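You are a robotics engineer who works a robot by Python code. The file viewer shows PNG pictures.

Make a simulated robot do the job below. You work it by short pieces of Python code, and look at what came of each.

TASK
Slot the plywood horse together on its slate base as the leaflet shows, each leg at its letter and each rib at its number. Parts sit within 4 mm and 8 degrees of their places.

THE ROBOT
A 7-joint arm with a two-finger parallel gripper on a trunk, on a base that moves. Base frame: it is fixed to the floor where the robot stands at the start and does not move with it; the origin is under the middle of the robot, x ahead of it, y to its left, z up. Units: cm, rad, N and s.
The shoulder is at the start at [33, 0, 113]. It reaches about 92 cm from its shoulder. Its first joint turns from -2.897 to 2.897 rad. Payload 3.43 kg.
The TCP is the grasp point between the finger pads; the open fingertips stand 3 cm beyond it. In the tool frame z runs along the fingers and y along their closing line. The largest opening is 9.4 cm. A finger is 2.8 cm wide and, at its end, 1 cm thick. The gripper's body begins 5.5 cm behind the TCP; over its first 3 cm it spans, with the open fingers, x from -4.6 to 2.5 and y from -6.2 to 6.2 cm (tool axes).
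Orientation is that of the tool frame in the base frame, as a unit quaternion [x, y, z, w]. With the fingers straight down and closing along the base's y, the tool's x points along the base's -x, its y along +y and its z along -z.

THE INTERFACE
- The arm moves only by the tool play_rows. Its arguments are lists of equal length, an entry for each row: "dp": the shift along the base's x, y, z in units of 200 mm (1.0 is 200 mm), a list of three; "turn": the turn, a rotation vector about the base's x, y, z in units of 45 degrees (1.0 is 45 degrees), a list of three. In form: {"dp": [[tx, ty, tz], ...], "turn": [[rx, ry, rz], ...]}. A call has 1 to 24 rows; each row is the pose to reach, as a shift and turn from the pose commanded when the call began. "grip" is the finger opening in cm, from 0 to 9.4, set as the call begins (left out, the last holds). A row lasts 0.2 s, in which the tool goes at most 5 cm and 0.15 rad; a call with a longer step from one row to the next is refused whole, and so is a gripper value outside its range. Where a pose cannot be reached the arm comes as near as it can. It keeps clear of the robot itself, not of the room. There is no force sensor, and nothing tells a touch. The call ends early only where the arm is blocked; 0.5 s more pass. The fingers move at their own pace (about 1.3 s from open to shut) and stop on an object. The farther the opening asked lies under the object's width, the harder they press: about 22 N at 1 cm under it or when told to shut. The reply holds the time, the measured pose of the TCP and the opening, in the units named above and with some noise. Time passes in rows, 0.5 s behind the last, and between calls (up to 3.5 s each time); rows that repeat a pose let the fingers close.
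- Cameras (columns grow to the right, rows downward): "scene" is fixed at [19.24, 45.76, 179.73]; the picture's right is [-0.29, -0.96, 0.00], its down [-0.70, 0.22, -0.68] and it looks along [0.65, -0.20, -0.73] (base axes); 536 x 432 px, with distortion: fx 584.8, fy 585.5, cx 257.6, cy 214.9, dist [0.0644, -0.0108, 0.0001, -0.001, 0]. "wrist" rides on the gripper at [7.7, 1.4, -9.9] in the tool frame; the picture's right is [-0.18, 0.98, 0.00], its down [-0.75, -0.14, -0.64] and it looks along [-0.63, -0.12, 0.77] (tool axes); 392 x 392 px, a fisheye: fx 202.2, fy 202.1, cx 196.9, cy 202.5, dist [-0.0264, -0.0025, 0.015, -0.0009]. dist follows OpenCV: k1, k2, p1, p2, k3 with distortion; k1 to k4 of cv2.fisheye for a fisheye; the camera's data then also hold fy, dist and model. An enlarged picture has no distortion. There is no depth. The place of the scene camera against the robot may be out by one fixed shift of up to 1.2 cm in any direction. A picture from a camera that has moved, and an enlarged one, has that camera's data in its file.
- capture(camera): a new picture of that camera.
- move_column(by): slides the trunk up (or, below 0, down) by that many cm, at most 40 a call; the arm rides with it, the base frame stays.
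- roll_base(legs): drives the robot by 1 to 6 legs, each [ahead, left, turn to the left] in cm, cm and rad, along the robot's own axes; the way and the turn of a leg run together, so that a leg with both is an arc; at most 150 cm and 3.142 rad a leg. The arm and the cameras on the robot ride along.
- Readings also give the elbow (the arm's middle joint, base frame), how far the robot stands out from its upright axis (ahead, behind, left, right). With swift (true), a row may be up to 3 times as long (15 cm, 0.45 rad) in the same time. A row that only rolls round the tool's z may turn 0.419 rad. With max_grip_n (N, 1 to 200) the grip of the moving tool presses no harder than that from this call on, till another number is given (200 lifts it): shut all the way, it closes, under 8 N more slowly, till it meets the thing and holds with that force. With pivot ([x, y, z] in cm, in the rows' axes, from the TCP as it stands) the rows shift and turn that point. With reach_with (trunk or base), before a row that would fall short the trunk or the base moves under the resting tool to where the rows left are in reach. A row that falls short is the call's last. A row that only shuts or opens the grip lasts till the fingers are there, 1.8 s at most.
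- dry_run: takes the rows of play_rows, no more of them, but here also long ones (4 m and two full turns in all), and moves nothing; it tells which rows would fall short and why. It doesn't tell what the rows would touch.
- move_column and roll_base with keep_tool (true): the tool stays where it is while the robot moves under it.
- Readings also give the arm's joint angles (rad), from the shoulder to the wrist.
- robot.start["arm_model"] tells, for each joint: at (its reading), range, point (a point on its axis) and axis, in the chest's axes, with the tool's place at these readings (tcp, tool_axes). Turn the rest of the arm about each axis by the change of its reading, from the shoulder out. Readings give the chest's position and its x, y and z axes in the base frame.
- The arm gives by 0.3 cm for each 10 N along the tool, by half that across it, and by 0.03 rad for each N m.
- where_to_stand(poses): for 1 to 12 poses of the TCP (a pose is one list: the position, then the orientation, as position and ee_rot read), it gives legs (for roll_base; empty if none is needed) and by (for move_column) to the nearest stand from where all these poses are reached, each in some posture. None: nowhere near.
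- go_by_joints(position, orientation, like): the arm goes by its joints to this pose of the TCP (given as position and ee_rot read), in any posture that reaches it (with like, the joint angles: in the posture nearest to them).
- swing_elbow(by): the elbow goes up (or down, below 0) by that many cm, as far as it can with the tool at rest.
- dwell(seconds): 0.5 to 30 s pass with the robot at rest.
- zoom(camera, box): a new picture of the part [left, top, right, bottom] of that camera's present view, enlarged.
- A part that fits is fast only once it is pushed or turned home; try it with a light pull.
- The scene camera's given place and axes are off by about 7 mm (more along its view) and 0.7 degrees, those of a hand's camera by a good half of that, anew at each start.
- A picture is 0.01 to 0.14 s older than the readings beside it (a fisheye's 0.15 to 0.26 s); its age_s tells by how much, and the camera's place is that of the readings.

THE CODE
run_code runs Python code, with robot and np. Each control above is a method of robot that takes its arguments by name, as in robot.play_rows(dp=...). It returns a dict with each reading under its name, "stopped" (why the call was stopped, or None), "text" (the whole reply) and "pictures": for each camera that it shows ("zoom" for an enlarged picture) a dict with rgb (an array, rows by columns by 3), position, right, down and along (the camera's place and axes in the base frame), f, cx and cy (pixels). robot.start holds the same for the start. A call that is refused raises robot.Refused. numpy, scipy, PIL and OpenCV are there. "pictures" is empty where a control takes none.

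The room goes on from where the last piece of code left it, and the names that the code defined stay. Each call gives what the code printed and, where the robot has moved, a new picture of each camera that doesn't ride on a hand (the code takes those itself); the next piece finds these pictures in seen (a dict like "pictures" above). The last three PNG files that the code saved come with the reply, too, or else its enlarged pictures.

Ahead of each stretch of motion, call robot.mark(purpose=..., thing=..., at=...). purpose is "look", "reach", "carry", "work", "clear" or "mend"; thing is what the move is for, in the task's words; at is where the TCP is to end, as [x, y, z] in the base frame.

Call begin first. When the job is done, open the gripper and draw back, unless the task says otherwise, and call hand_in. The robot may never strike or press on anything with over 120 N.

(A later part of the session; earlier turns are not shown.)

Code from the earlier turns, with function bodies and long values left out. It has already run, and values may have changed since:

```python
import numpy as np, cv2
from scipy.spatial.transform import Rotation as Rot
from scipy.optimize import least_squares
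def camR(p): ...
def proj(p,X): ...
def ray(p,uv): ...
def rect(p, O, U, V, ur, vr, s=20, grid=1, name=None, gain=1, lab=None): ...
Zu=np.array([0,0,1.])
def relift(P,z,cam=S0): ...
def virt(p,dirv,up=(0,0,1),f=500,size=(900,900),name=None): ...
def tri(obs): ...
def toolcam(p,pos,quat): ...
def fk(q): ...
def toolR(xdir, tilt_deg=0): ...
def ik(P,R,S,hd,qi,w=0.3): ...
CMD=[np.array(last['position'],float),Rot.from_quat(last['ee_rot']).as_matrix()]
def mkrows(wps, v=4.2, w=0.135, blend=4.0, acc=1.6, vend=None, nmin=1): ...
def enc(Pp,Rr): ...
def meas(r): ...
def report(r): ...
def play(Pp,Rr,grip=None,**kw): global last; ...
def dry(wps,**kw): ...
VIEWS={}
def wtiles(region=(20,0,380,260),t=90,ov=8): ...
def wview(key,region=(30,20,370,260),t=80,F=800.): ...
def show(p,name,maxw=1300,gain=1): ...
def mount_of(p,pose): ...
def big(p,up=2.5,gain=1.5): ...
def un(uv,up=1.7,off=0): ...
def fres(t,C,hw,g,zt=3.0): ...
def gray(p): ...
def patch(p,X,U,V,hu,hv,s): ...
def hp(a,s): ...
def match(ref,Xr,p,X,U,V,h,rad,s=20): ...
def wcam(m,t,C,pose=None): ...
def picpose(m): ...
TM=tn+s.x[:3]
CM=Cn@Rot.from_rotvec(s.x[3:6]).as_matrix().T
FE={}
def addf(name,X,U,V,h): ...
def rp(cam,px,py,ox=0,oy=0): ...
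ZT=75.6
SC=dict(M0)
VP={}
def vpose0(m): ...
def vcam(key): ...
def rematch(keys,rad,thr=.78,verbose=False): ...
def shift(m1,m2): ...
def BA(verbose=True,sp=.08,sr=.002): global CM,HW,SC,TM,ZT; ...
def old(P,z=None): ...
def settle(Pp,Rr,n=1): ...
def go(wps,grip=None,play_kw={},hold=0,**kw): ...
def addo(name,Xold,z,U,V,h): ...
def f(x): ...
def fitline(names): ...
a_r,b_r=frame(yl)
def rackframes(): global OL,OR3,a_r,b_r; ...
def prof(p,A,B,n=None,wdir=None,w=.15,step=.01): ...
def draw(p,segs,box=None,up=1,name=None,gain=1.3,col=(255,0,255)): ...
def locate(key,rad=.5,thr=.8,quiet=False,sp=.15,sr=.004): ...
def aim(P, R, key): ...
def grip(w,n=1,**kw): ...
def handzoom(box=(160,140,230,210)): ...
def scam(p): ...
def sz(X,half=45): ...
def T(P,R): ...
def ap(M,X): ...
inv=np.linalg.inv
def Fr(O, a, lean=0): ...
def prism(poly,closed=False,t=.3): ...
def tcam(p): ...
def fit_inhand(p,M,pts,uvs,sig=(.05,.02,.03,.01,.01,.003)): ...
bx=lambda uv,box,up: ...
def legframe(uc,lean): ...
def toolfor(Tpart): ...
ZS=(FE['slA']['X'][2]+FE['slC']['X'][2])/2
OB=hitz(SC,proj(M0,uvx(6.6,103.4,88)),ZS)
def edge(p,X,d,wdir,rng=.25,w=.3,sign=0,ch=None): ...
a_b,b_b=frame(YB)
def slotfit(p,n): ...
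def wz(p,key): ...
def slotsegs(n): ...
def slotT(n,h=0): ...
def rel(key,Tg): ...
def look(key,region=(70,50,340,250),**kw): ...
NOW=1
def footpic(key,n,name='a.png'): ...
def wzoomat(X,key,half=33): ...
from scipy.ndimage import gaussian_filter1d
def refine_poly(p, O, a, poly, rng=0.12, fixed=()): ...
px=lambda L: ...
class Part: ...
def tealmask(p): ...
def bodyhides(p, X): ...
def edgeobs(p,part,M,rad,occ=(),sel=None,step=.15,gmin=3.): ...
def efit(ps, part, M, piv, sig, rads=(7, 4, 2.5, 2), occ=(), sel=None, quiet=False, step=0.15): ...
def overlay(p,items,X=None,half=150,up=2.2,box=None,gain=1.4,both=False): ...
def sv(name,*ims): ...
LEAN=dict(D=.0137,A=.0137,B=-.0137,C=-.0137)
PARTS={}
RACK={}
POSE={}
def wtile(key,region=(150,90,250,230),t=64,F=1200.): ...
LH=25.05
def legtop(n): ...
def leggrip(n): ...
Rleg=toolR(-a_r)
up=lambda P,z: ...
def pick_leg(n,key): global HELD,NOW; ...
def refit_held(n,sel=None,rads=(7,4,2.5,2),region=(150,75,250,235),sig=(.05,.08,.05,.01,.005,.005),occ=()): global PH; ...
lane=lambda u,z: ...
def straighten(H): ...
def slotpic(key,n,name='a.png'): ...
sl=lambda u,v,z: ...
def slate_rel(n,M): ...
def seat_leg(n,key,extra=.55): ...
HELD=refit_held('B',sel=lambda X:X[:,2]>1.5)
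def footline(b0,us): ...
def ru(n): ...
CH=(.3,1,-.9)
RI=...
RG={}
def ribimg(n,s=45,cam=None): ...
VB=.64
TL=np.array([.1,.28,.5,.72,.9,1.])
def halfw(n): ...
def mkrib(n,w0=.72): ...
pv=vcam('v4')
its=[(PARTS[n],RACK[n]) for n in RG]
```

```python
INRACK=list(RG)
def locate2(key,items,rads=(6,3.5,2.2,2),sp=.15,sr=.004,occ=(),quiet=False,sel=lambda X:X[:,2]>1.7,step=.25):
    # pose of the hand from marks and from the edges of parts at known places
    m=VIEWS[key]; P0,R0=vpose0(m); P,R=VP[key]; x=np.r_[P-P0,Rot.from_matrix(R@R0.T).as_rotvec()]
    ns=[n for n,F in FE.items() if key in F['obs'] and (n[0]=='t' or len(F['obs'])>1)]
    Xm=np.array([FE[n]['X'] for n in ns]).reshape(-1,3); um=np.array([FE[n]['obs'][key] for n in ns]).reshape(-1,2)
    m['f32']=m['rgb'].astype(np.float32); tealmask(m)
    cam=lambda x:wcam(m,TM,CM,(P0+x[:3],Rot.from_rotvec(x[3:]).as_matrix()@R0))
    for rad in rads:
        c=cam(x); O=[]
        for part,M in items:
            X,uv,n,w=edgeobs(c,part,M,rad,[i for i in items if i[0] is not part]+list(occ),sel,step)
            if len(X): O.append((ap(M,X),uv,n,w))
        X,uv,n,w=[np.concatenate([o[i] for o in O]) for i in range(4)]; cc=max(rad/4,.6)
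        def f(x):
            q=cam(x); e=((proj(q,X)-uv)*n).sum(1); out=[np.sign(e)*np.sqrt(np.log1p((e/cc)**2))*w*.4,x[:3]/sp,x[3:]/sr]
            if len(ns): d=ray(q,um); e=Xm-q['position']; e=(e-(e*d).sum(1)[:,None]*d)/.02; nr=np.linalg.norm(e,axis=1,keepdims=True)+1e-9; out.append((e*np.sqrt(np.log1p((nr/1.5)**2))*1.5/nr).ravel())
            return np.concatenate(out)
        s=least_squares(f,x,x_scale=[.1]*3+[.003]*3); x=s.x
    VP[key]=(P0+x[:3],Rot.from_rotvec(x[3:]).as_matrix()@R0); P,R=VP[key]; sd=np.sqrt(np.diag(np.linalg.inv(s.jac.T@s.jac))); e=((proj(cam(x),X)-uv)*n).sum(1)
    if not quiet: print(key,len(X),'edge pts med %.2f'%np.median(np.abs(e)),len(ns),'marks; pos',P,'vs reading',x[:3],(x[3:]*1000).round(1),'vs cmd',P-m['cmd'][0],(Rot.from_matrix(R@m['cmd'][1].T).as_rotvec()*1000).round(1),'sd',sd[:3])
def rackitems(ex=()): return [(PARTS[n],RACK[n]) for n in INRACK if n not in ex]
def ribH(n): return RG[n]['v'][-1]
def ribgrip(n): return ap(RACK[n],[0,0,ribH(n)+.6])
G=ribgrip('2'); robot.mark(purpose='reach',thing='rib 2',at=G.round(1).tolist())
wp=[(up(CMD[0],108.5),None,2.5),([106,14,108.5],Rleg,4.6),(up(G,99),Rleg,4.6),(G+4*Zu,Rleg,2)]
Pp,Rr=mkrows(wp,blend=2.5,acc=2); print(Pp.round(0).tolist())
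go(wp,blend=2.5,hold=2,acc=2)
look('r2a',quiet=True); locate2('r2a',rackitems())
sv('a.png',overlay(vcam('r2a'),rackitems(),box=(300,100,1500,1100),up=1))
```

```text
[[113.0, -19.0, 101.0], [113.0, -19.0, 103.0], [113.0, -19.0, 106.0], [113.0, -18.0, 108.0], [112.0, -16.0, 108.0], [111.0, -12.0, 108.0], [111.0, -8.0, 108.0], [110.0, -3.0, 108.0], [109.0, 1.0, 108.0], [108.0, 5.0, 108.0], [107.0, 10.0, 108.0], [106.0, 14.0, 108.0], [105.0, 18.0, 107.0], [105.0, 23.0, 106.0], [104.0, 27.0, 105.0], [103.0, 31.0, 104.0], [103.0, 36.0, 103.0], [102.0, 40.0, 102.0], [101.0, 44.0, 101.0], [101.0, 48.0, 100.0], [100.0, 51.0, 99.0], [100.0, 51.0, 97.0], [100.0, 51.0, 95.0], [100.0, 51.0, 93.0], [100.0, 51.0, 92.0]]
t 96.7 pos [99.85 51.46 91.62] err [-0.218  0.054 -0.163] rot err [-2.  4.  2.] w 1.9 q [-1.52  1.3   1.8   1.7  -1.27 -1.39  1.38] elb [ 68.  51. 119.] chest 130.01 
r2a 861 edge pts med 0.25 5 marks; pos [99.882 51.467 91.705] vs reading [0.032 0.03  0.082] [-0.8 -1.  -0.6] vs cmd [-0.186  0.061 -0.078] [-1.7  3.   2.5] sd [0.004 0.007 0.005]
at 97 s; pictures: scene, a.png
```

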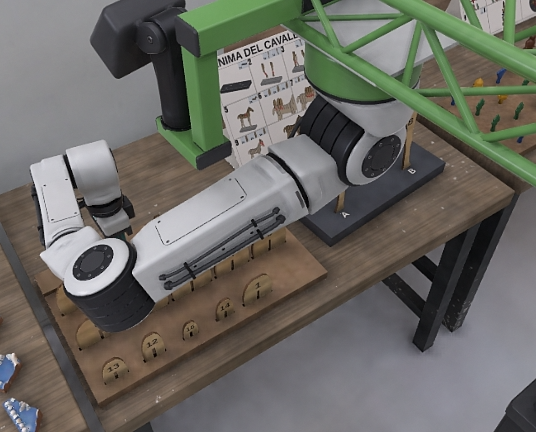

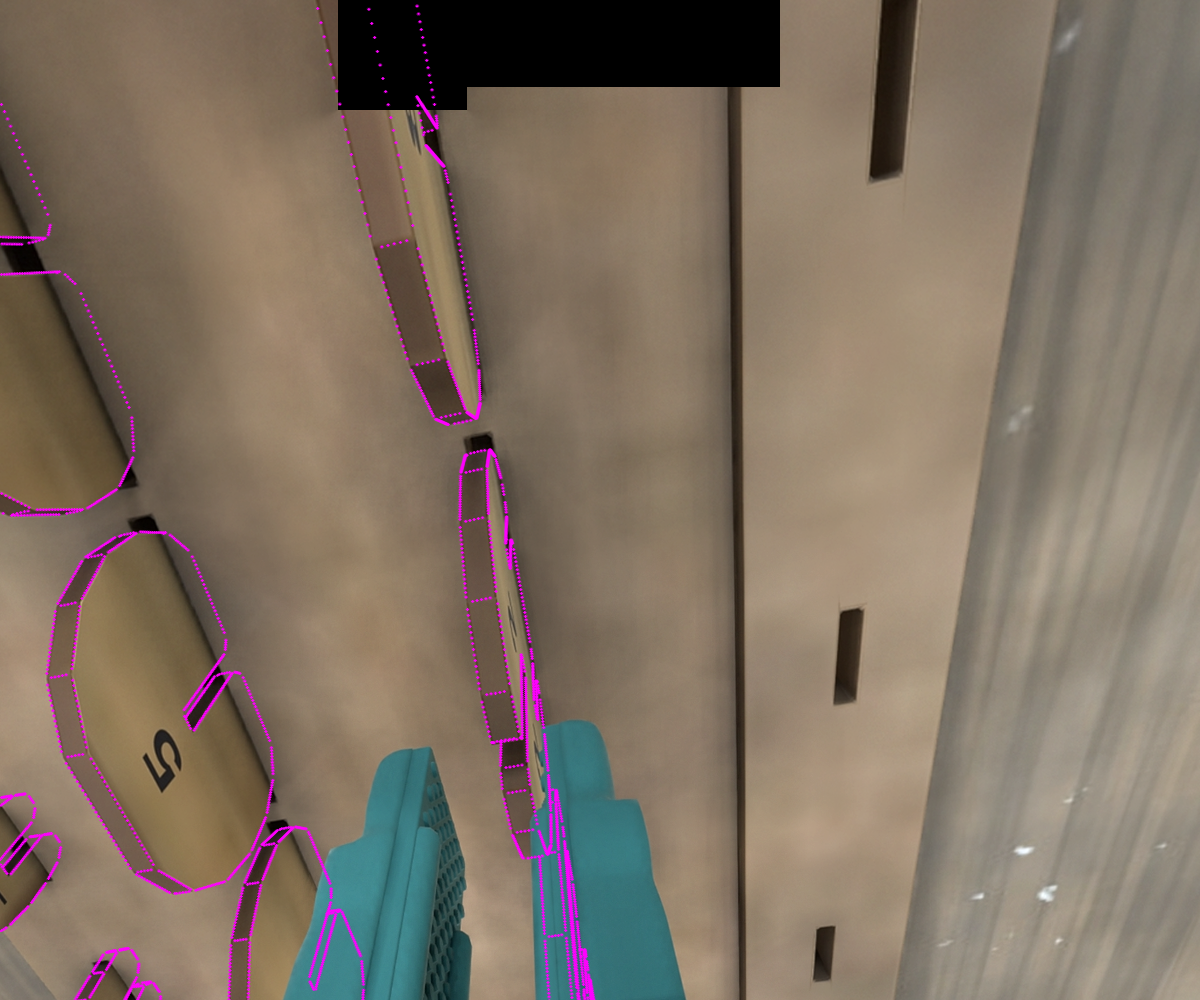

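```python
def pick_rib(n,key,G,Rg,k=.7):
    global HELD,NOW,PH
    Pv,Rv=VP[key]; Pc,Rc=VIEWS[key]['cmd']
    go([(G+k*(Pc-Pv),Rg)],v=2.0)
    grip(0); INRACK.remove(n); NOW+=1
    for f_ in FE:
        if f_ in('rib'+n,'rib'+n+'a','rib'+n+'b'): FE[f_]['gone']=NOW
    look('g'+n,quiet=True)
    if INRACK: locate2('g'+n,rackitems(),occ=[(PARTS[n],RACK[n])])
    HELD=inv(T(*VP['g'+n]))@RACK[n]; print('grip point in part',ap(inv(HELD),[0,0,0]))
    HELD=refit_held(n,sel=lambda X:X[:,2]>1.7,rads=(14,8,4,2.5,2),sig=(.03,.15,.03,.015,.003,.01),region=(150,95,250,235)); print(HELD[:3])
pick_rib('2','r2a',ribgrip('2'),Rleg)
sv('a.png',overlay(PH,[(PARTS['2'],HELD)],box=(50,0,550,800),up=1.3))
```

```text
t 98.3 pos [100.01  51.34  87.87] err [-0.189 -0.024  0.033] rot err [-2.  1.  2.] w 1.9 q [-1.51  1.25  1.84  1.65 -1.22 -1.34  1.4 ] elb [ 68.  50. 117.] chest 130.01 
t 99.1 pos [100.06  51.37  87.84] err [-0.139  0.006  0.003] rot err [0. 0. 1.] w 0.54 q [-1.51  1.24  1.84  1.65 -1.22 -1.34  1.4 ] elb [ 68.  50. 117.] chest 130.0 
g2 512 edge pts med 0.25 3 marks; pos [99.968 51.443 87.936] vs reading [-0.04   0.038  0.062] [-0.7  1.2  1.8] vs cmd [-0.23   0.079  0.099] [-1.3  1.8  2.6] sd [0.003 0.005 0.006]
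grip point in part [-0.064 -0.086 11.169]
fit 2 158 pts med 0.24 px d [ 0.012 -0.092 -0.007] [ 5.4 -0.1  2. ] sd [0.013 0.005 0.021] [0.5 1.3 1.1]
[[-1.    -0.001 -0.001 -0.069]
 [-0.001  1.    -0.008  0.083]
 [ 0.001 -0.008 -1.    11.175]]
at 99 s; pictures: scene, a.png
```

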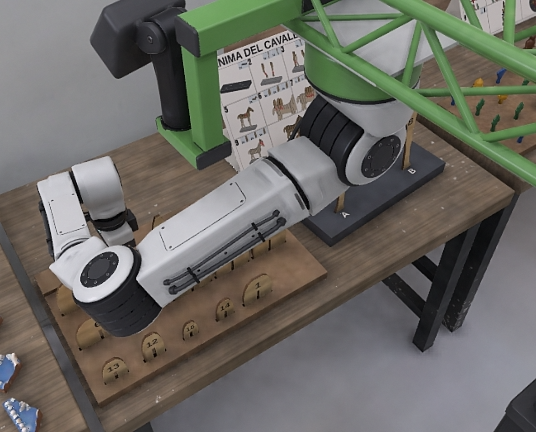

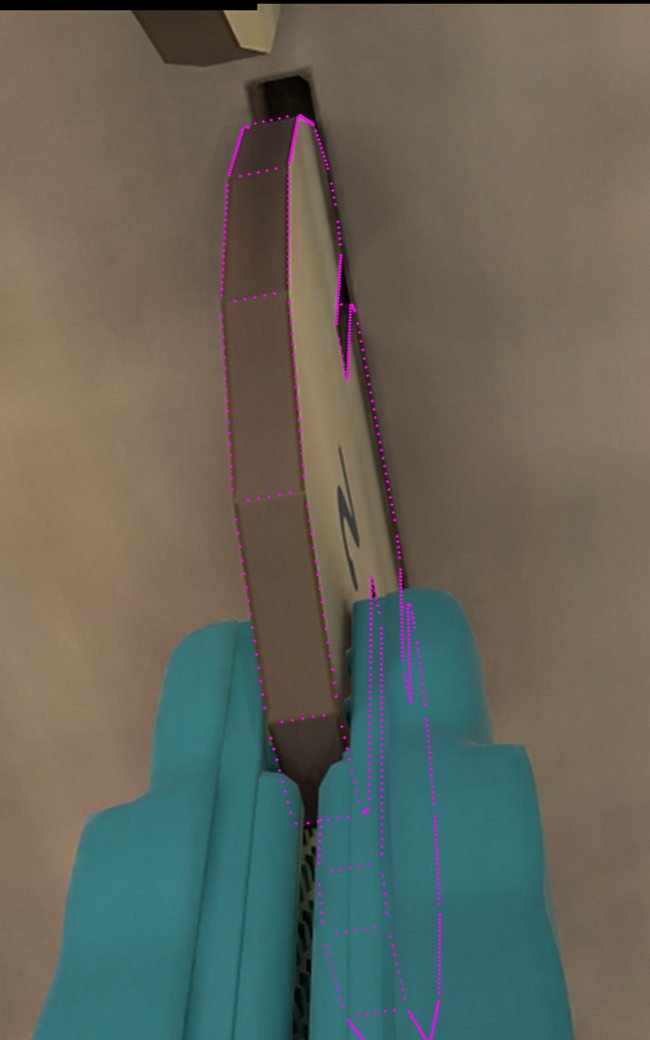

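```python
HELD=straighten(HELD)
ZLEG=ZS-2.52
def ribT(u,v,z,yaw=0): return Fr(sl(u,v,z),Rot.from_euler('z',yaw,degrees=True).apply(b_b))
P,R=toolfor(ribT(-9.82,.1,ZLEG+LH+.8,4.5)); print(P)
wp=[(CMD[0]+3.5*Zu,None,2.0),(CMD[0]+17*Zu+2*b_r,None,4.6),(up(P,P[2]+2.5)-12*a_b,Rot.from_euler('z',-.3).as_matrix()@R,4.6),(P+2.5*Zu,R,4.6),(P,R,1.3)]
dry(wp,blend=2.5,acc=2,w=.145,v=4.6)
```

```text
[108.127  -1.045 114.059]
21 rows: every row is in reach
at 99 s; pictures: scene
```

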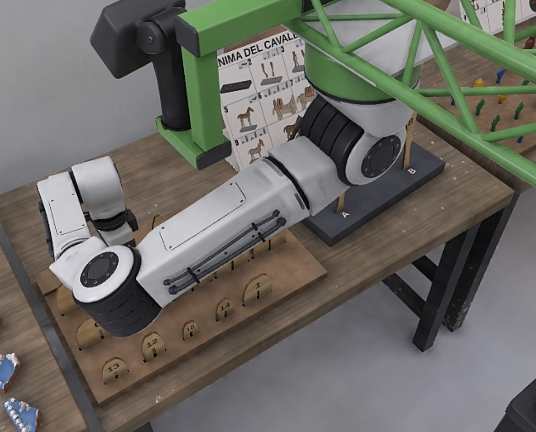

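```python
robot.mark(purpose='carry',thing='rib 2',at=P.round(1).tolist())
go(wp,blend=2.5,acc=2,w=.145,v=4.6,hold=3)
look('r2b',region=(60,30,350,260)); show(VIEWS['r2b'],'a.png')
HELD=refit_held('2',rads=(8,4,2.5,2),sig=(.03,.05,.03,.015,.003,.01),region=(150,95,250,235))
```

```text
t 104.0 pos [108.07  -1.16 114.36] err [-0.057 -0.115  0.301] rot err [ 1.  3. -4.] w 0.53 q [-0.2   1.66  1.5   2.03 -1.69 -1.6  -1.94] elb [108.  32. 134.] chest 129.93 
r2b 60 marks med 0.009 pos [108.259  -0.862 114.303] vs reading [ 0.21   0.238 -0.055] [ 1.4 -0.6  0.7] vs cmd [0.132 0.183 0.245] [ 2.5  2.2 -2.6] sd [0.019 0.009 0.008]
fit 2 223 pts med 0.03 px d [ 0.025  0.02  -0.013] [-2.9  1.   2.5] sd [0.01  0.004 0.019] [0.3 0.9 0.7]
at 104 s; pictures: scene, a.png
```

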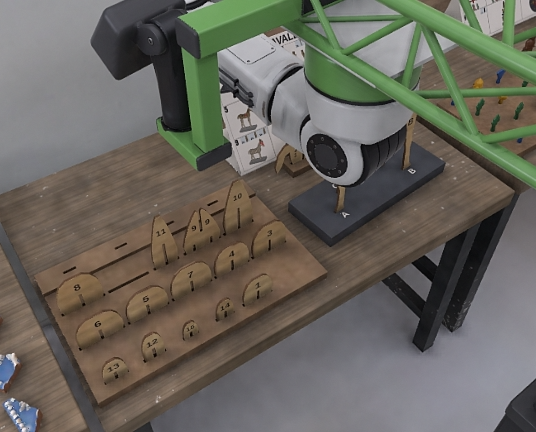

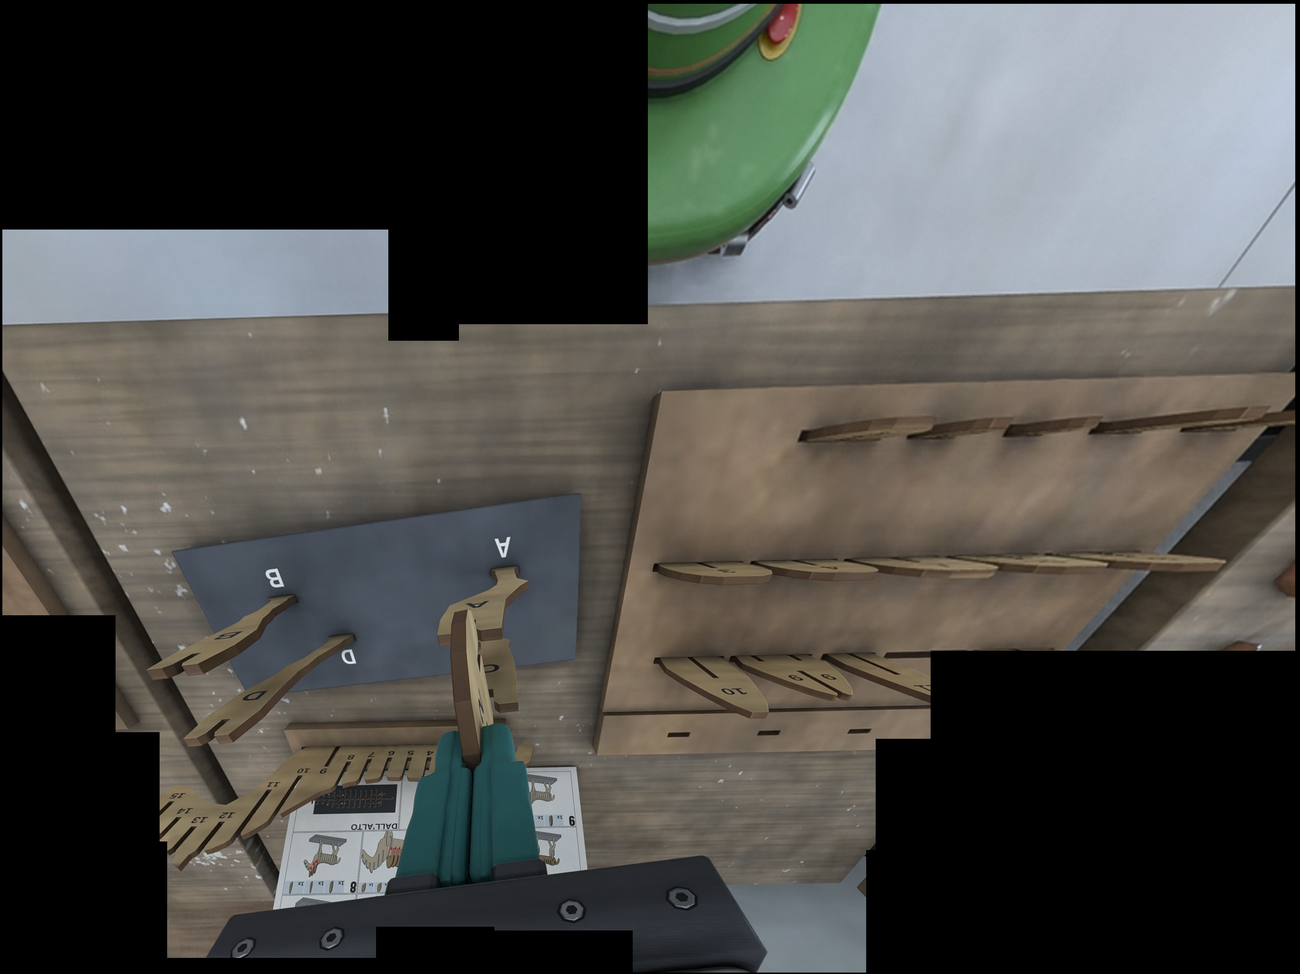

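```python
pv=vcam('r2b'); Mh=T(*VP['r2b'])@HELD
def legfit(ps,n,occ=(),rads=(10,6,3.5,2.5,2),M=None):
    M=slotT(n,-2.52)@T([0,0,0],Rot.from_euler('y',LEAN[n]).as_matrix()) if M is None else M
    POSE[n]=efit(ps,PARTS[n],M,(0,0,1.3),(.03,.02,.03,.012,.012,.006),sel=lambda X:X[:,2]>2.8,rads=rads,occ=[(PARTS[k],POSE[k]) for k in POSE if k!=n]+list(occ),quiet=True); slate_rel(n,POSE[n])
p=wtile('r2b',region=(150,95,250,200))
for n in 'AC': legfit([pv,p],n,[(PARTS['2'],Mh)])
for n in 'BD': legfit(pv,n)
def ribrel(M):
    Q=inv(Fr(OB,a_b))@M; print('rib bottom centre',Q[:3,3],'ends',ap(Q,[[-2.18,0,0],[2.18,0,0]]).round(3).tolist(),'rot',(Rot.from_matrix((inv(Fr(OB,b_b))@M)[:3,:3]).as_rotvec()*1000).round(1))
ribrel(Mh)
its=[(PARTS[k],POSE[k]) for k in 'ABCD']+[(PARTS['2'],Mh)]
sv('a.png',overlay(p,its,X=ap(Mh,[0,0,0]),half=230,up=1.45,both=True)); sv('b.png',overlay(pv,its,X=sl(8.3,0,97),half=260,up=1.8))
```

```text
A top slot at a,b,z [-9.558 -2.09  21.964] foot [-12.505  -2.09   -2.5  ] rot [-0.3 12.9 -2.5]
C top slot at a,b,z [-10.205   2.304  21.961] foot [-7.486  2.291 -2.503] rot [ -0.6 -14.5   0.8]
B top slot at a,b,z [ 8.005 -2.13  21.927] foot [10.952 -2.114 -2.532] rot [  1.  -14.8  -3.2]
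D top slot at a,b,z [ 8.686  2.39  21.92 ] foot [ 6.088  2.275 -2.543] rot [-5.  15.1 -3.2]
rib bottom centre [-9.961  0.293 23.561] ends [[-9.79, -1.881, 23.566], [-10.131, 2.466, 23.557]] rot [ 0.2  1.9 78.4]
at 104 s; pictures: a.png, b.png
```

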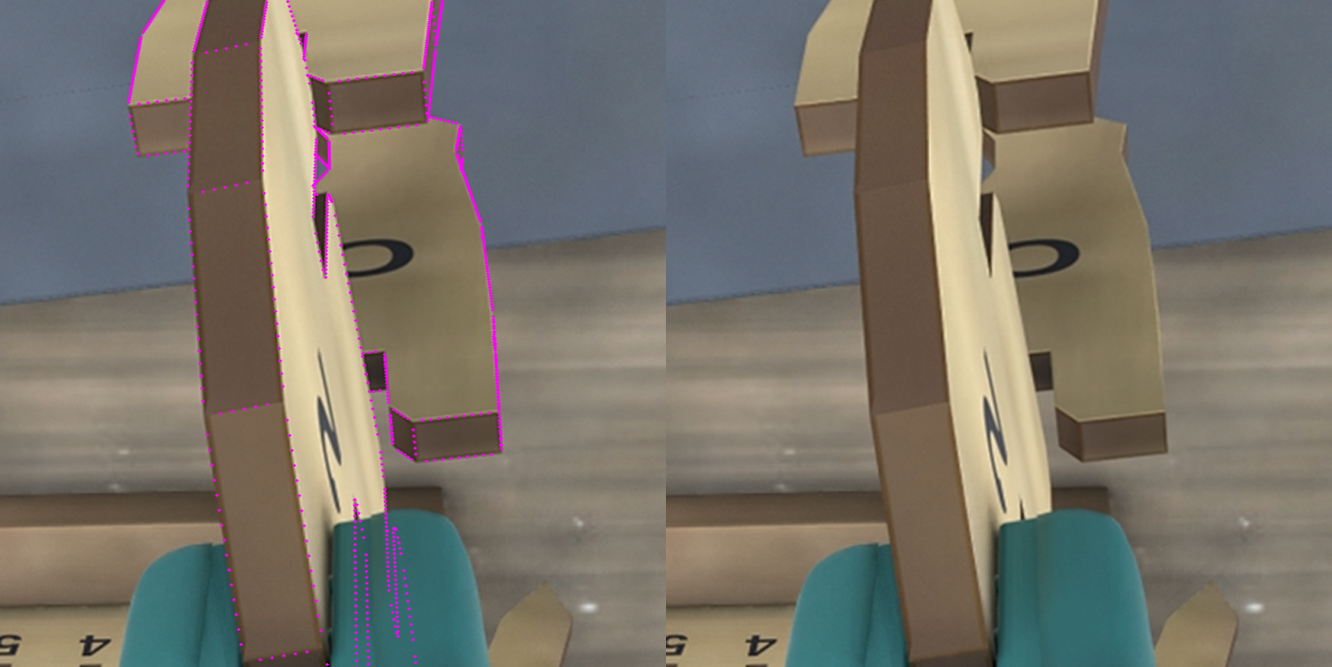

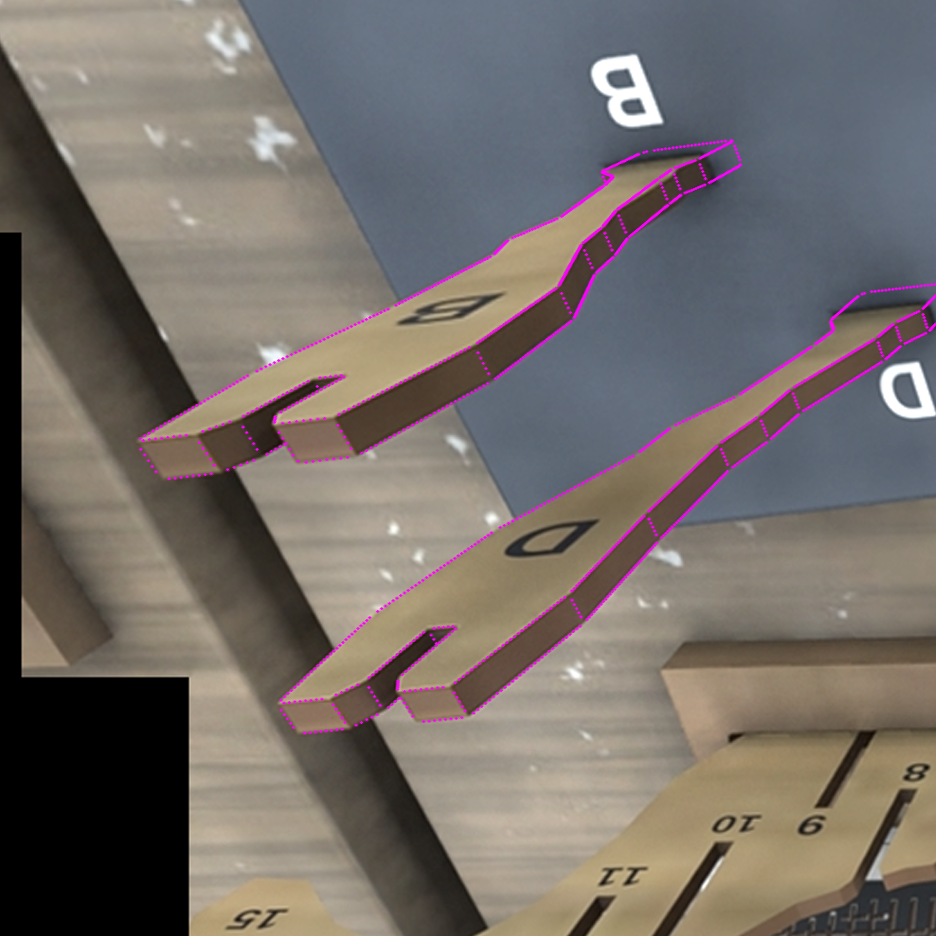

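```python
def goto_part(Tg,key,k=1.,**kw):
    P,R=toolfor(Tg); Pv,Rv=VP[key]; Pc,Rc=VIEWS[key]['cmd']
    Rk=Rot.from_rotvec(k*Rot.from_matrix(Rc@Rv.T).as_rotvec()).as_matrix()
    return P+k*(Pc-Pv),Rk@R
ZTOP=ZLEG+LH
P,R=goto_part(ribT(-9.88,.107,ZTOP-1.8,4.1),'r2b',k=.7)
robot.mark(purpose='work',thing='rib 2',at=(P-4.3*Zu).round(1).tolist())
go([(up(P,CMD[0][2]-.5),R,.4),(P,R,.6)],blend=0,hold=2)
look('r2c',region=(60,80,350,260)); HELD=refit_held('2',rads=(6,3,2),sig=(.02,.03,.02,.01,.003,.01),region=(150,95,250,235),occ=[(PARTS[k],inv(T(*VP['r2c']))@POSE[k]) for k in 'AC'])
p=wz(PH,'r2c'); Mh=T(*VP['r2c'])@HELD
for n in 'AC': legfit([vcam('r2c'),p],n,[(PARTS['2'],Mh)],M=POSE[n])
ribrel(Mh); its=[(PARTS[k],POSE[k]) for k in 'ABCD']+[(PARTS['2'],Mh)]
sv('a.png',overlay(p,its,X=ap(Mh,[0,0,2]),half=230,up=1.45,both=True))
```

```text
t 105.7 pos [107.9   -1.19 111.3 ] err [-0.104 -0.05  -0.   ] rot err [-0.  4.  4.] w 0.53 q [-0.19  1.63  1.56  2.04 -1.63 -1.56 -1.95] elb [108.  32. 132.] chest 129.82 
r2c 43 marks med 0.010 pos [108.089  -0.96  111.364] vs reading [0.218 0.218 0.02 ] [ 1.3 -0.4 -0.2] vs cmd [0.085 0.181 0.064] [1.4 4.2 4.8] sd [0.019 0.011 0.01 ]
fit 2 209 pts med 0.03 px d [ 0.003  0.    -0.006] [-0.2  0.1  0.2] sd [0.009 0.004 0.015] [0.3 0.9 0.7]
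A top slot at a,b,z [-9.555 -2.124 21.969] foot [-12.505  -2.091  -2.495] rot [ 1.2 13.1 -1.8]
C top slot at a,b,z [-10.081   2.256  21.985] foot [-7.499  2.29  -2.493] rot [ 0.9 -8.9  4.8]
rib bottom centre [-9.937  0.093 20.617] ends [[-9.766, -2.08, 20.622], [-10.108, 2.266, 20.611]] rot [ 0.5  2.6 78.4]
at 106 s; pictures: scene, a.png
```

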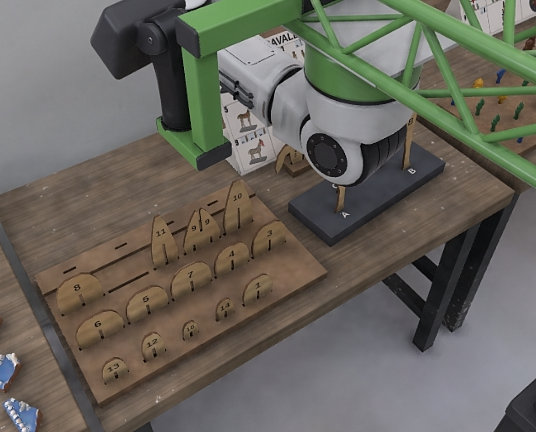

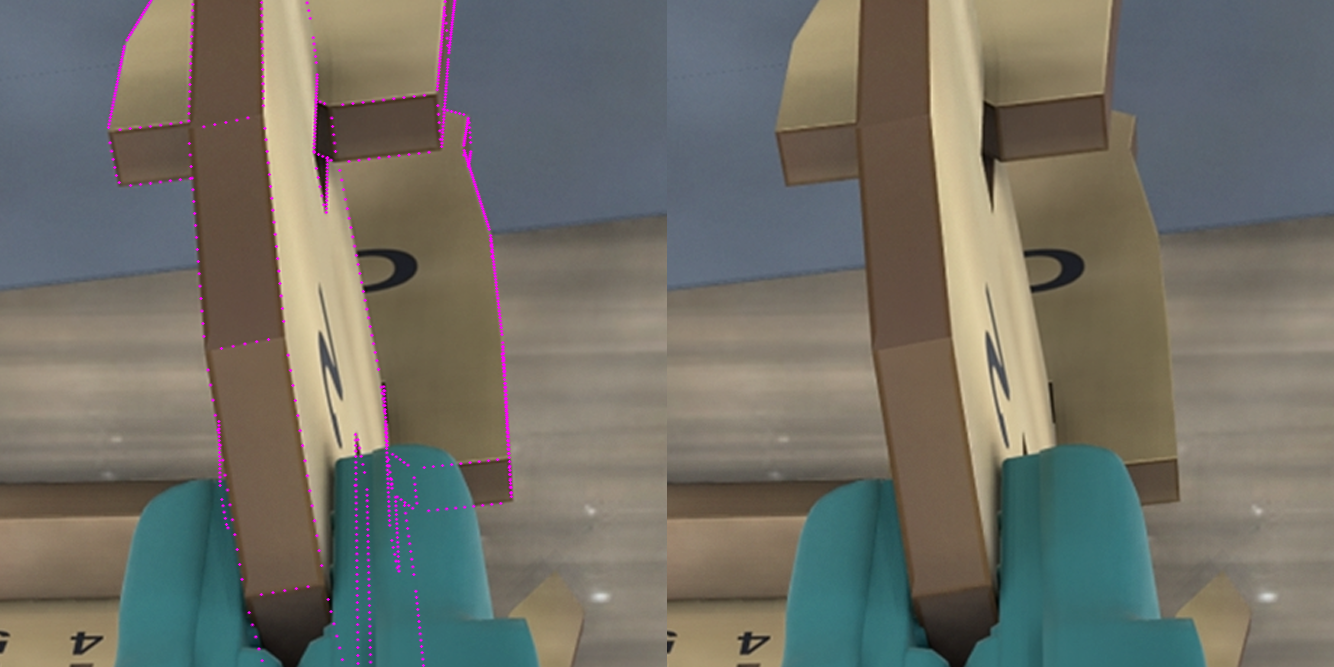

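```python
P1,R1=goto_part(ribT(-9.79,.09,ZTOP-3.0,3.6),'r2c',k=.9); P2,R2=goto_part(ribT(-9.79,.09,ZTOP-3.8,3.2),'r2c',k=.9); P3,R3=goto_part(ribT(-9.83,.09,ZTOP-4.7,.5),'r2c',k=.9)
go([(P1,R1,.45),(P2,R2,.35),(P3,R3,.45)],blend=0,hold=2)
def check_cross(n,key,legs):
    global HELD
    look(key,region=(60,80,350,260)); HELD=refit_held(n,rads=(8,5,3,2),sig=(.03,.03,.05,.015,.005,.015),region=(150,95,250,235),occ=[(PARTS[k],inv(T(*VP[key]))@POSE[k]) for k in legs])
    p=wz(PH,key); Mh=T(*VP[key])@HELD
    for l in legs: legfit([vcam(key),p],l,[(PARTS[n],Mh)],M=POSE[l],rads=(16,10,6,3.5,2.5,2))
    ribrel(Mh); its=[(PARTS[k],POSE[k]) for k in POSE]+[(PARTS[n],Mh)]
    sv('a.png',overlay(p,its,X=ap(Mh,[-1,0,4]),half=260,up=1.28,both=True)); return Mh
Mh=check_cross('2','r2d','AC')
```

```text
t 107.8 pos [107.85  -1.3  108.57] err [-0.166 -0.077  0.05 ] rot err [-4.  2. -1.] w 0.53 q [-0.19  1.58  1.61  2.04 -1.56 -1.53 -1.89] elb [108.  32. 130.] chest 129.82 
r2d 38 marks med 0.012 pos [108.019  -1.066 108.53 ] vs reading [0.251 0.19  0.004] [ 1.1 -1.5 -0.2] vs cmd [0.003 0.157 0.01 ] [-2.1  1.3  0.2] sd [0.018 0.012 0.01 ]
fit 2 185 pts med 0.23 px d [ 0.011 -0.003 -0.019] [-0.   1.  -0.1] sd [0.014 0.005 0.024] [0.4 1.2 0.7]
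A top slot at a,b,z [-9.795 -2.181 21.986] foot [-12.498  -2.087  -2.506] rot [4.2 3.  3.5]
C top slot at a,b,z [-9.854  2.204 21.988] foot [-7.476  2.279 -2.511] rot [ 3.3 -0.6 -2.8]
rib bottom centre [-9.803  0.03  17.764] ends [[-9.793, -2.15, 17.764], [-9.813, 2.21, 17.764]] rot [-4.  -0.   4.5]
at 108 s; pictures: scene, a.png
```

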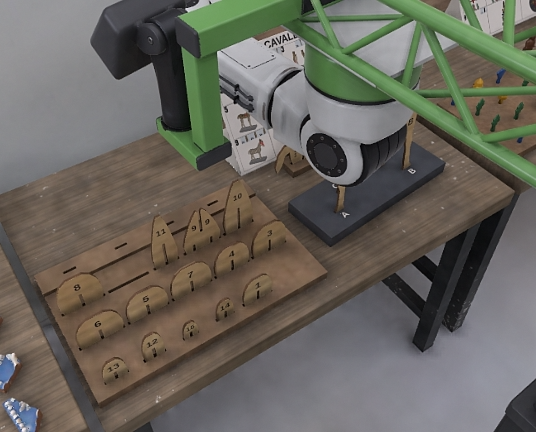

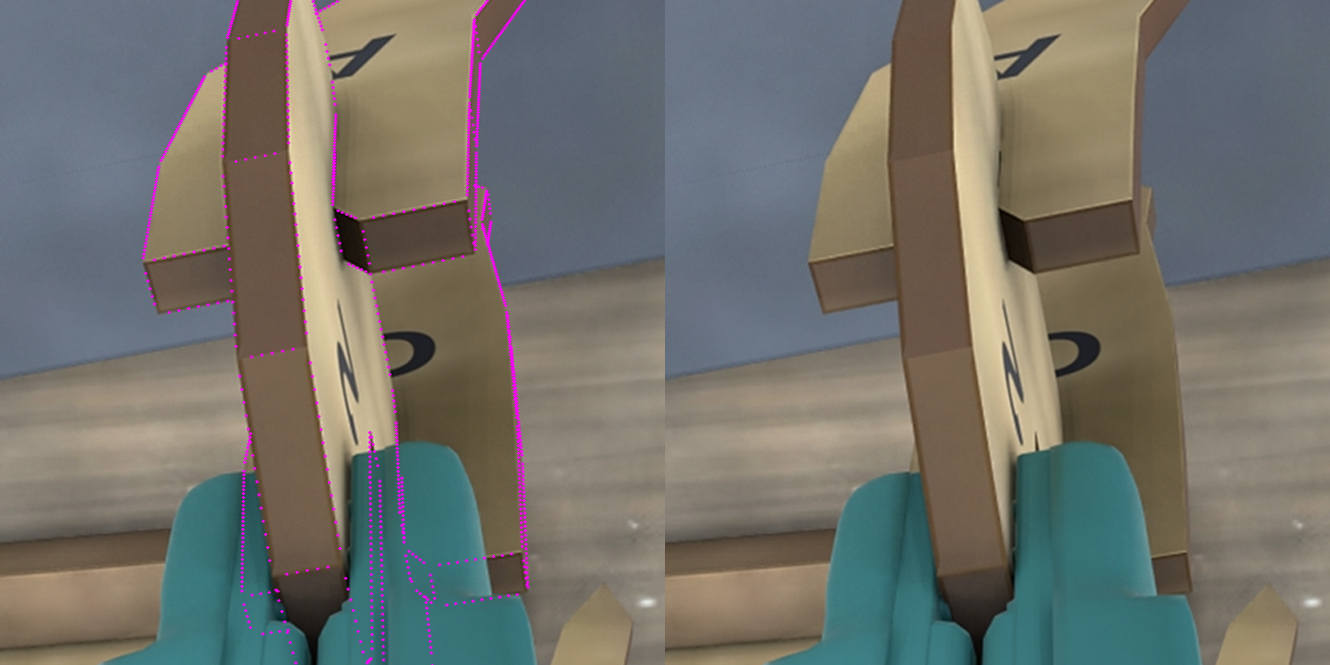

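```python
P,R=goto_part(ribT(-9.83,.09,ZTOP-6.07,0),'r2d',k=1)
go([(P+.1*Zu,R,.5),(P-.5*Zu,R,.3)],blend=0,hold=2)
Mh=check_cross('2','r2e','AC'); zc=VP['r2e'][0][2]
go([(up(CMD[0],zc+.3),None)],v=.35,hold=3)
Mh=check_cross('2','r2f','AC')
```

```text
t 109.3 pos [107.92  -1.2  107.16] err [-0.159  0.018  0.444] rot err [-1. -1.  6.] w 0.53 q [-0.19  1.56  1.63  2.04 -1.53 -1.52 -1.89] elb [108.  32. 129.] chest 129.84 
r2e 34 marks med 0.010 pos [108.     -1.024 107.178] vs reading [0.159 0.203 0.019] [ 0.4  0.7 -1.1] vs cmd [-0.079  0.194  0.462] [-2.1  0.7  5.3] sd [0.018 0.012 0.011]
fit 2 178 pts med 0.13 px d [ 0.006  0.    -0.009] [-0.9  0.8  0.5] sd [0.014 0.005 0.025] [0.4 1.3 0.8]
A top slot at a,b,z [-9.862 -2.183 21.984] foot [-12.497  -2.091  -2.516] rot [ 3.7  0.2 -0.4]
C top slot at a,b,z [-9.932  2.223 21.961] foot [-7.462  2.266 -2.529] rot [  3.   -4.3 -12.4]
rib bottom centre [-9.883  0.029 16.403] ends [[-9.871, -2.151, 16.403], [-9.895, 2.209, 16.402]] rot [-1.1  0.3  5.5]
t 110.6 pos [107.92  -1.1  107.58] err [-0.159  0.118  0.102] rot err [ 1. -2.  4.] w 0.53 q [-0.19  1.57  1.63  2.04 -1.54 -1.52 -1.89] elb [108.  32. 130.] chest 130.01 
r2f 33 marks med 0.010 pos [108.052  -0.933 107.529] vs reading [0.212 0.107 0.041] [ 0.8 -0.9  0.3] vs cmd [-0.027  0.285  0.051] [ 2.8 -2.   4.9] sd [0.018 0.012 0.011]
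fit 2 161 pts med 0.07 px d [-0.002  0.001  0.005] [ 0.2 -0.4  0.4] sd [0.015 0.005 0.026] [0.4 1.3 0.8]
A top slot at a,b,z [-9.961 -2.058 22.002] foot [-12.491  -2.096  -2.509] rot [-1.6 -4.1 -0.5]
C top slot at a,b,z [-10.014   2.366  21.95 ] foot [-7.464  2.255 -2.531] rot [ -2.6  -7.6 -19. ]
rib bottom centre [-9.991  0.163 16.759] ends [[-9.979, -2.017, 16.75], [-10.002, 2.343, 16.769]] rot [ 2.6 -4.4  5.5]
at 111 s; pictures: scene, a.png
```

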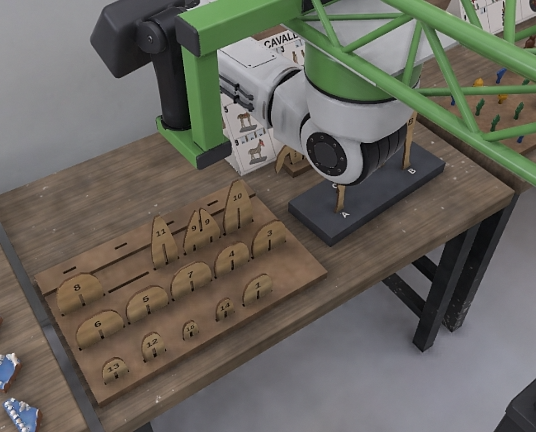

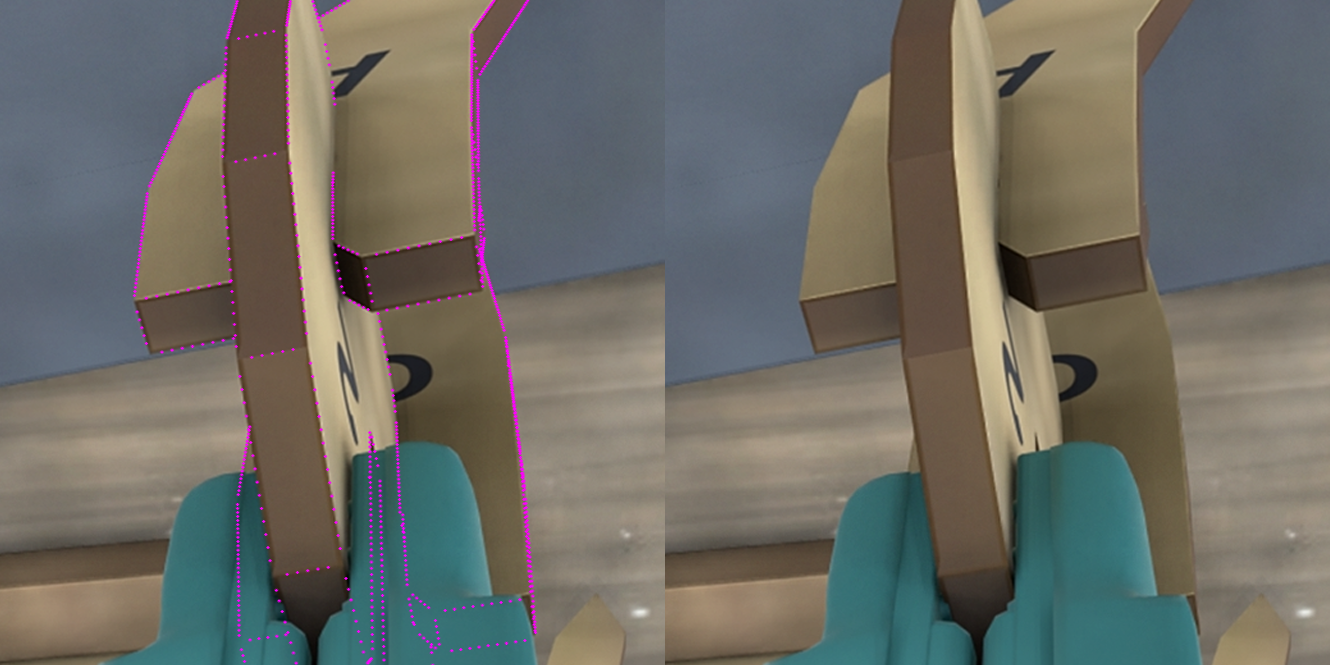

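```python
go([(CMD[0]-.65*Zu+.08*a_b-.04*b_b,None)],v=.35)
POSE['2']=ribT(-9.86,.09,ZS+16.42)
robot.mark(purpose='clear',thing='rib 2',at=up(CMD[0],112).round(1).tolist())
play(np.array([CMD[0]+.2*Zu]*3),np.array([CMD[1]]*3),grip=1.8)
G=ribgrip('9'); robot.mark(purpose='reach',thing='rib 9',at=G.round(1).tolist())
wp=[(CMD[0]+4.5*Zu,None,2.2),(up(G,102),Rleg,4.6),(G+4.3*Zu,Rleg,2)]
Pp,Rr=mkrows(wp,blend=2.,acc=2,w=.145,v=4.6); print(Pp.round(0).tolist())
go(wp,blend=2.,hold=2,acc=2,w=.145,v=4.6)
look('r9a',quiet=True); locate2('r9a',rackitems())
sv('a.png',overlay(vcam('r9a'),rackitems(),box=(300,100,1500,1100),up=.8))
```

```text
t 111.3 pos [107.83  -1.32 107.1 ] err [-0.241 -0.013  0.272] rot err [ 1. -0.  6.] w 0.53 q [-0.18  1.57  1.64  2.04 -1.53 -1.52 -1.89] elb [109.  31. 130.] chest 130.03 
t 112.0 pos [107.93  -1.14 107.01] err [-0.141  0.167 -0.018] rot err [ 1. -0.  6.] w 1.83 q [-0.18  1.57  1.64  2.04 -1.53 -1.52 -1.89] elb [108.  32. 129.] chest 130.0 
[[108.0, -1.0, 109.0], [108.0, -1.0, 111.0], [108.0, -0.0, 111.0], [108.0, 3.0, 110.0], [108.0, 6.0, 110.0], [107.0, 8.0, 109.0], [107.0, 11.0, 108.0], [107.0, 14.0, 107.0], [107.0, 17.0, 107.0], [106.0, 20.0, 106.0], [106.0, 23.0, 105.0], [106.0, 26.0, 104.0], [106.0, 29.0, 103.0], [105.0, 32.0, 103.0], [105.0, 33.0, 102.0], [105.0, 34.0, 100.0], [105.0, 34.0, 98.0], [105.0, 34.0, 96.0], [105.0, 34.0, 95.0]]
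t 116.3 pos [105.09  33.85  94.99] err [-0.205 -0.032  0.047] rot err [-4. -2.  7.] w 1.83 q [-1.23  1.34  1.83  2.03 -1.25 -1.45  0.78] elb [ 78.  52. 120.] chest 129.76 
r9a 1101 edge pts med 0.25 7 marks; pos [105.106  33.807  95.081] vs reading [-0.031 -0.042  0.097] [-0.6  2.  -1.5] vs cmd [-0.189 -0.075  0.138] [-5.   0.4  5.2] sd [0.003 0.005 0.005]
at 116 s; pictures: scene, a.png
```

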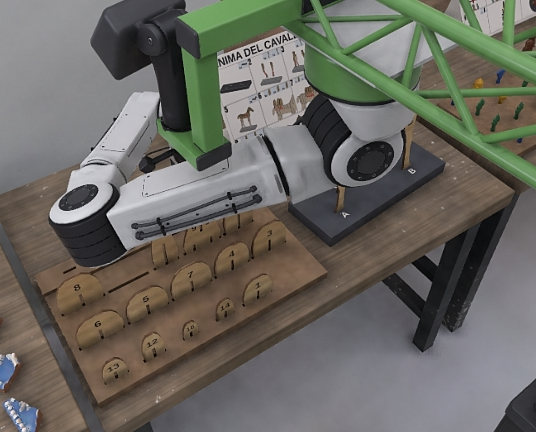

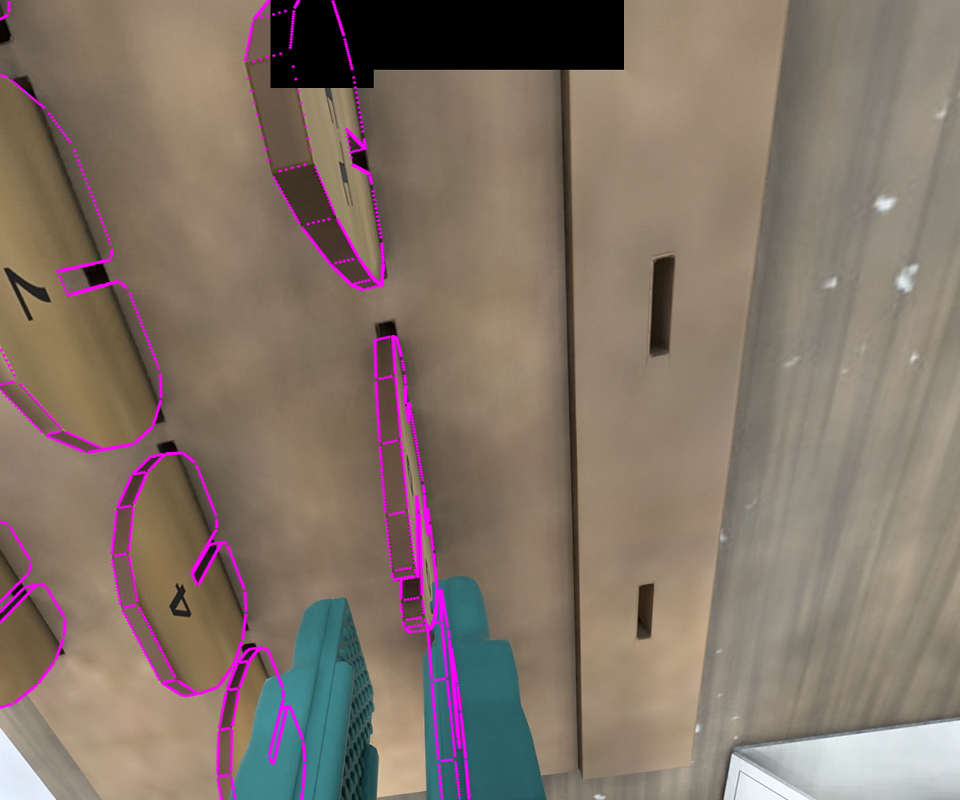

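```python
pick_rib('9','r9a',ribgrip('9')-.1*Zu,Rleg); HELD=straighten(HELD)
P,R=toolfor(ribT(8.345-0,.11,ZTOP+.6,-4.2)); P=P-[.05,.15,.1]; print(P)
wp=[(CMD[0]+3.5*Zu,None,2.0),(CMD[0]+18*Zu+2*b_r,None,4.6),(sl(-16,3,P[2]+6.3),Rot.from_euler('z',-.55).as_matrix()@R,4.6),(sl(-3,0,P[2]+6.3),Rot.from_euler('z',-.15).as_matrix()@R,4.6),(P+3*Zu,R,4.6),(P,R,1.3)]
dry(wp,blend=2.5,acc=2,w=.145,v=4.6); Pp,Rr=mkrows(wp,blend=2.5,acc=2,w=.145,v=4.6); print((ap(inv(Fr(up(OB,0),a_b)),Pp)-[0,0,HELD[2,3]]).round(0).tolist())
sv('a.png',overlay(PH,[(PARTS['9'],HELD)],box=(50,0,550,800),up=1))
```

```text
t 117.3 pos [105.25  33.88  90.46] err [-0.177 -0.054  0.013] rot err [-6. -1.  5.] w 1.83 q [-1.23  1.28  1.9   1.96 -1.18 -1.4   0.81] elb [ 78.  51. 118.] chest 129.76 
t 118.0 pos [105.27  33.9   90.47] err [-0.157 -0.034  0.023] rot err [-6. -1. -5.] w 0.57 q [-1.23  1.28  1.9   1.96 -1.18 -1.39  0.82] elb [ 78.  51. 118.] chest 129.75 
g9 692 edge pts med 0.25 4 marks; pos [105.209  33.925  90.471] vs reading [-0.051  0.003 -0.028] [-0.1 -0.3  0.3] vs cmd [-0.217 -0.009  0.025] [-4.6 -1.9 -3.7] sd [0.003 0.003 0.006]
grip point in part [-0.066 -0.069 13.704]
fit 9 209 pts med 0.23 px d [-0.014 -0.063 -0.011] [3.6 0.3 1.2] sd [0.019 0.005 0.026] [0.4 1.8 0.7]
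[[-1.     0.005 -0.005  0.021]
 [ 0.005  1.    -0.003  0.053]
 [ 0.005 -0.003 -1.    13.715]]
[114.86  -18.036 116.298]
22 rows: every row is in reach
[[-43.0, 11.0, 78.0], [-43.0, 11.0, 80.0], [-43.0, 11.0, 83.0], [-43.0, 12.0, 87.0], [-43.0, 12.0, 92.0], [-42.0, 12.0, 95.0], [-38.0, 11.0, 97.0], [-35.0, 10.0, 99.0], [-31.0, 8.0, 101.0], [-27.0, 7.0, 103.0], [-24.0, 6.0, 105.0], [-20.0, 4.0, 107.0], [-17.0, 3.0, 108.0], [-12.0, 2.0, 109.0], [-8.0, 1.0, 109.0], [-4.0, 0.0, 109.0], [0.0, -0.0, 108.0], [5.0, -0.0, 107.0], [7.0, -0.0, 106.0], [8.0, -0.0, 105.0], [8.0, -0.0, 104.0], [8.0, -0.0, 103.0]]
at 118 s; pictures: scene, a.png
```

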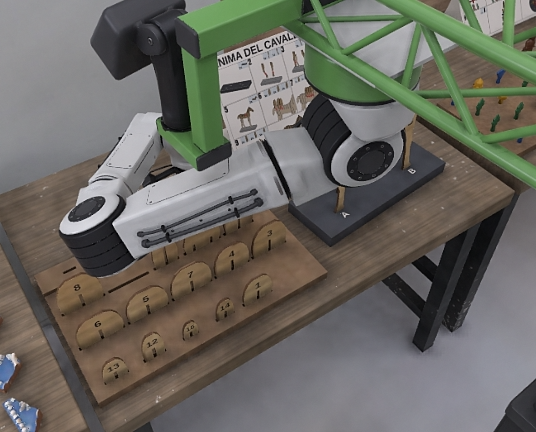

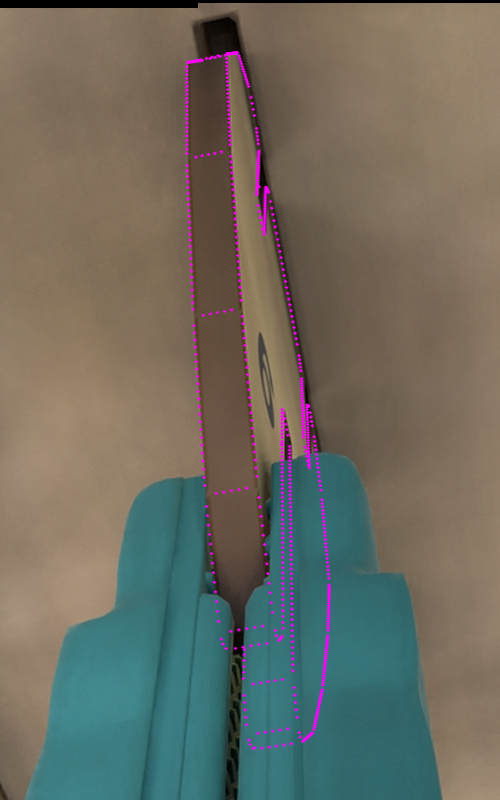

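```python
robot.mark(purpose='carry',thing='rib 9',at=P.round(1).tolist())
go(wp,blend=2.5,acc=2,w=.145,v=4.6,hold=2)
def check_cross(n,key,legs,first=False):
    global HELD
    look(key,region=(60,80,350,260)); HELD=refit_held(n,rads=(10,6,3,2),sig=(.03,.05,.05,.015,.005,.015),region=(150,85,250,235),occ=[(PARTS[k],inv(T(*VP[key]))@POSE[k]) for k in legs])
    p=wz(PH,key); Mh=T(*VP[key])@HELD
    for l in legs: legfit([vcam(key),p],l,[(PARTS[n],Mh)],M=POSE[l],rads=(16,10,6,3.5,2.5,2))
    ribrel(Mh); its=[(PARTS[k],POSE[k]) for k in POSE]+[(PARTS[n],Mh)]
    sv('a.png',overlay(p,its,X=ap(Mh,[-1,0,3]),half=260,up=1.28,both=True)); return Mh
Mh=check_cross('9','r9b','BD')
pv=vcam('r9b')
for n in 'AC': legfit(pv,n,M=slotT(n,-2.52))
POSE['2']=efit(pv,PARTS['2'],POSE['2'],(0,0,5),(.2,.2,.1,.01,.01,.05),rads=(14,8,4,2.5,2),occ=[(PARTS[k],POSE[k]) for k in 'AC']); ribrel(POSE['2'])
sv('b.png',overlay(pv,[(PARTS[k],POSE[k]) for k in POSE],X=ap(POSE['2'],[0,0,3]),half=300,up=1.5))
```

```text
t 122.9 pos [114.8  -18.22 116.28] err [-0.06  -0.184 -0.018] rot err [ 6. -2. -5.] w 0.57 q [ 0.28  1.76  1.63  1.46 -1.76 -1.54 -1.69] elb [111.  15. 137.] chest 130.35 
r9b 43 marks med 0.011 pos [114.911 -17.963 116.348] vs reading [0.234 0.178 0.079] [ 1.  -0.2 -0.8] vs cmd [0.051 0.073 0.051] [ 5.2 -2.2 -4.6] sd [0.029 0.016 0.013]
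fit 9 300 pts med 0.24 px d [0.018 0.005 0.014] [0.4 0.9 2.2] sd [0.017 0.004 0.034] [0.3 1.6 0.6]
B top slot at a,b,z [ 8.    -2.14  21.938] foot [10.935 -2.113 -2.523] rot [  0.9 -14.3   1.5]
D top slot at a,b,z [ 8.634  2.274 21.935] foot [ 6.101  2.323 -2.535] rot [ 1.5 12.4 -5.1]
rib bottom centre [ 8.352  0.143 23.095] ends [[8.187, -2.031, 23.089], [8.517, 2.316, 23.101]] rot [  4.6  -3.  -75.7]
A top slot at a,b,z [-9.849 -2.13  21.961] foot [-12.426  -2.117  -2.544] rot [ 0.9 -2.2  4.1]
C top slot at a,b,z [-9.902  2.261 21.956] foot [-7.429  2.292 -2.533] rot [ 0.8 -4.5  5. ]
fit 2 462 pts med 0.26 px d [-0.023  0.024  0.046] [-2.5  0.4  5.8] sd [0.004 0.009 0.014] [0.9 0.8 0.9]
rib bottom centre [-9.871  0.065 16.466] ends [[-9.858, -2.115, 16.467], [-9.884, 2.245, 16.465]] rot [-2.5  0.4  5.8]
at 123 s; pictures: scene, a.png, b.png
```

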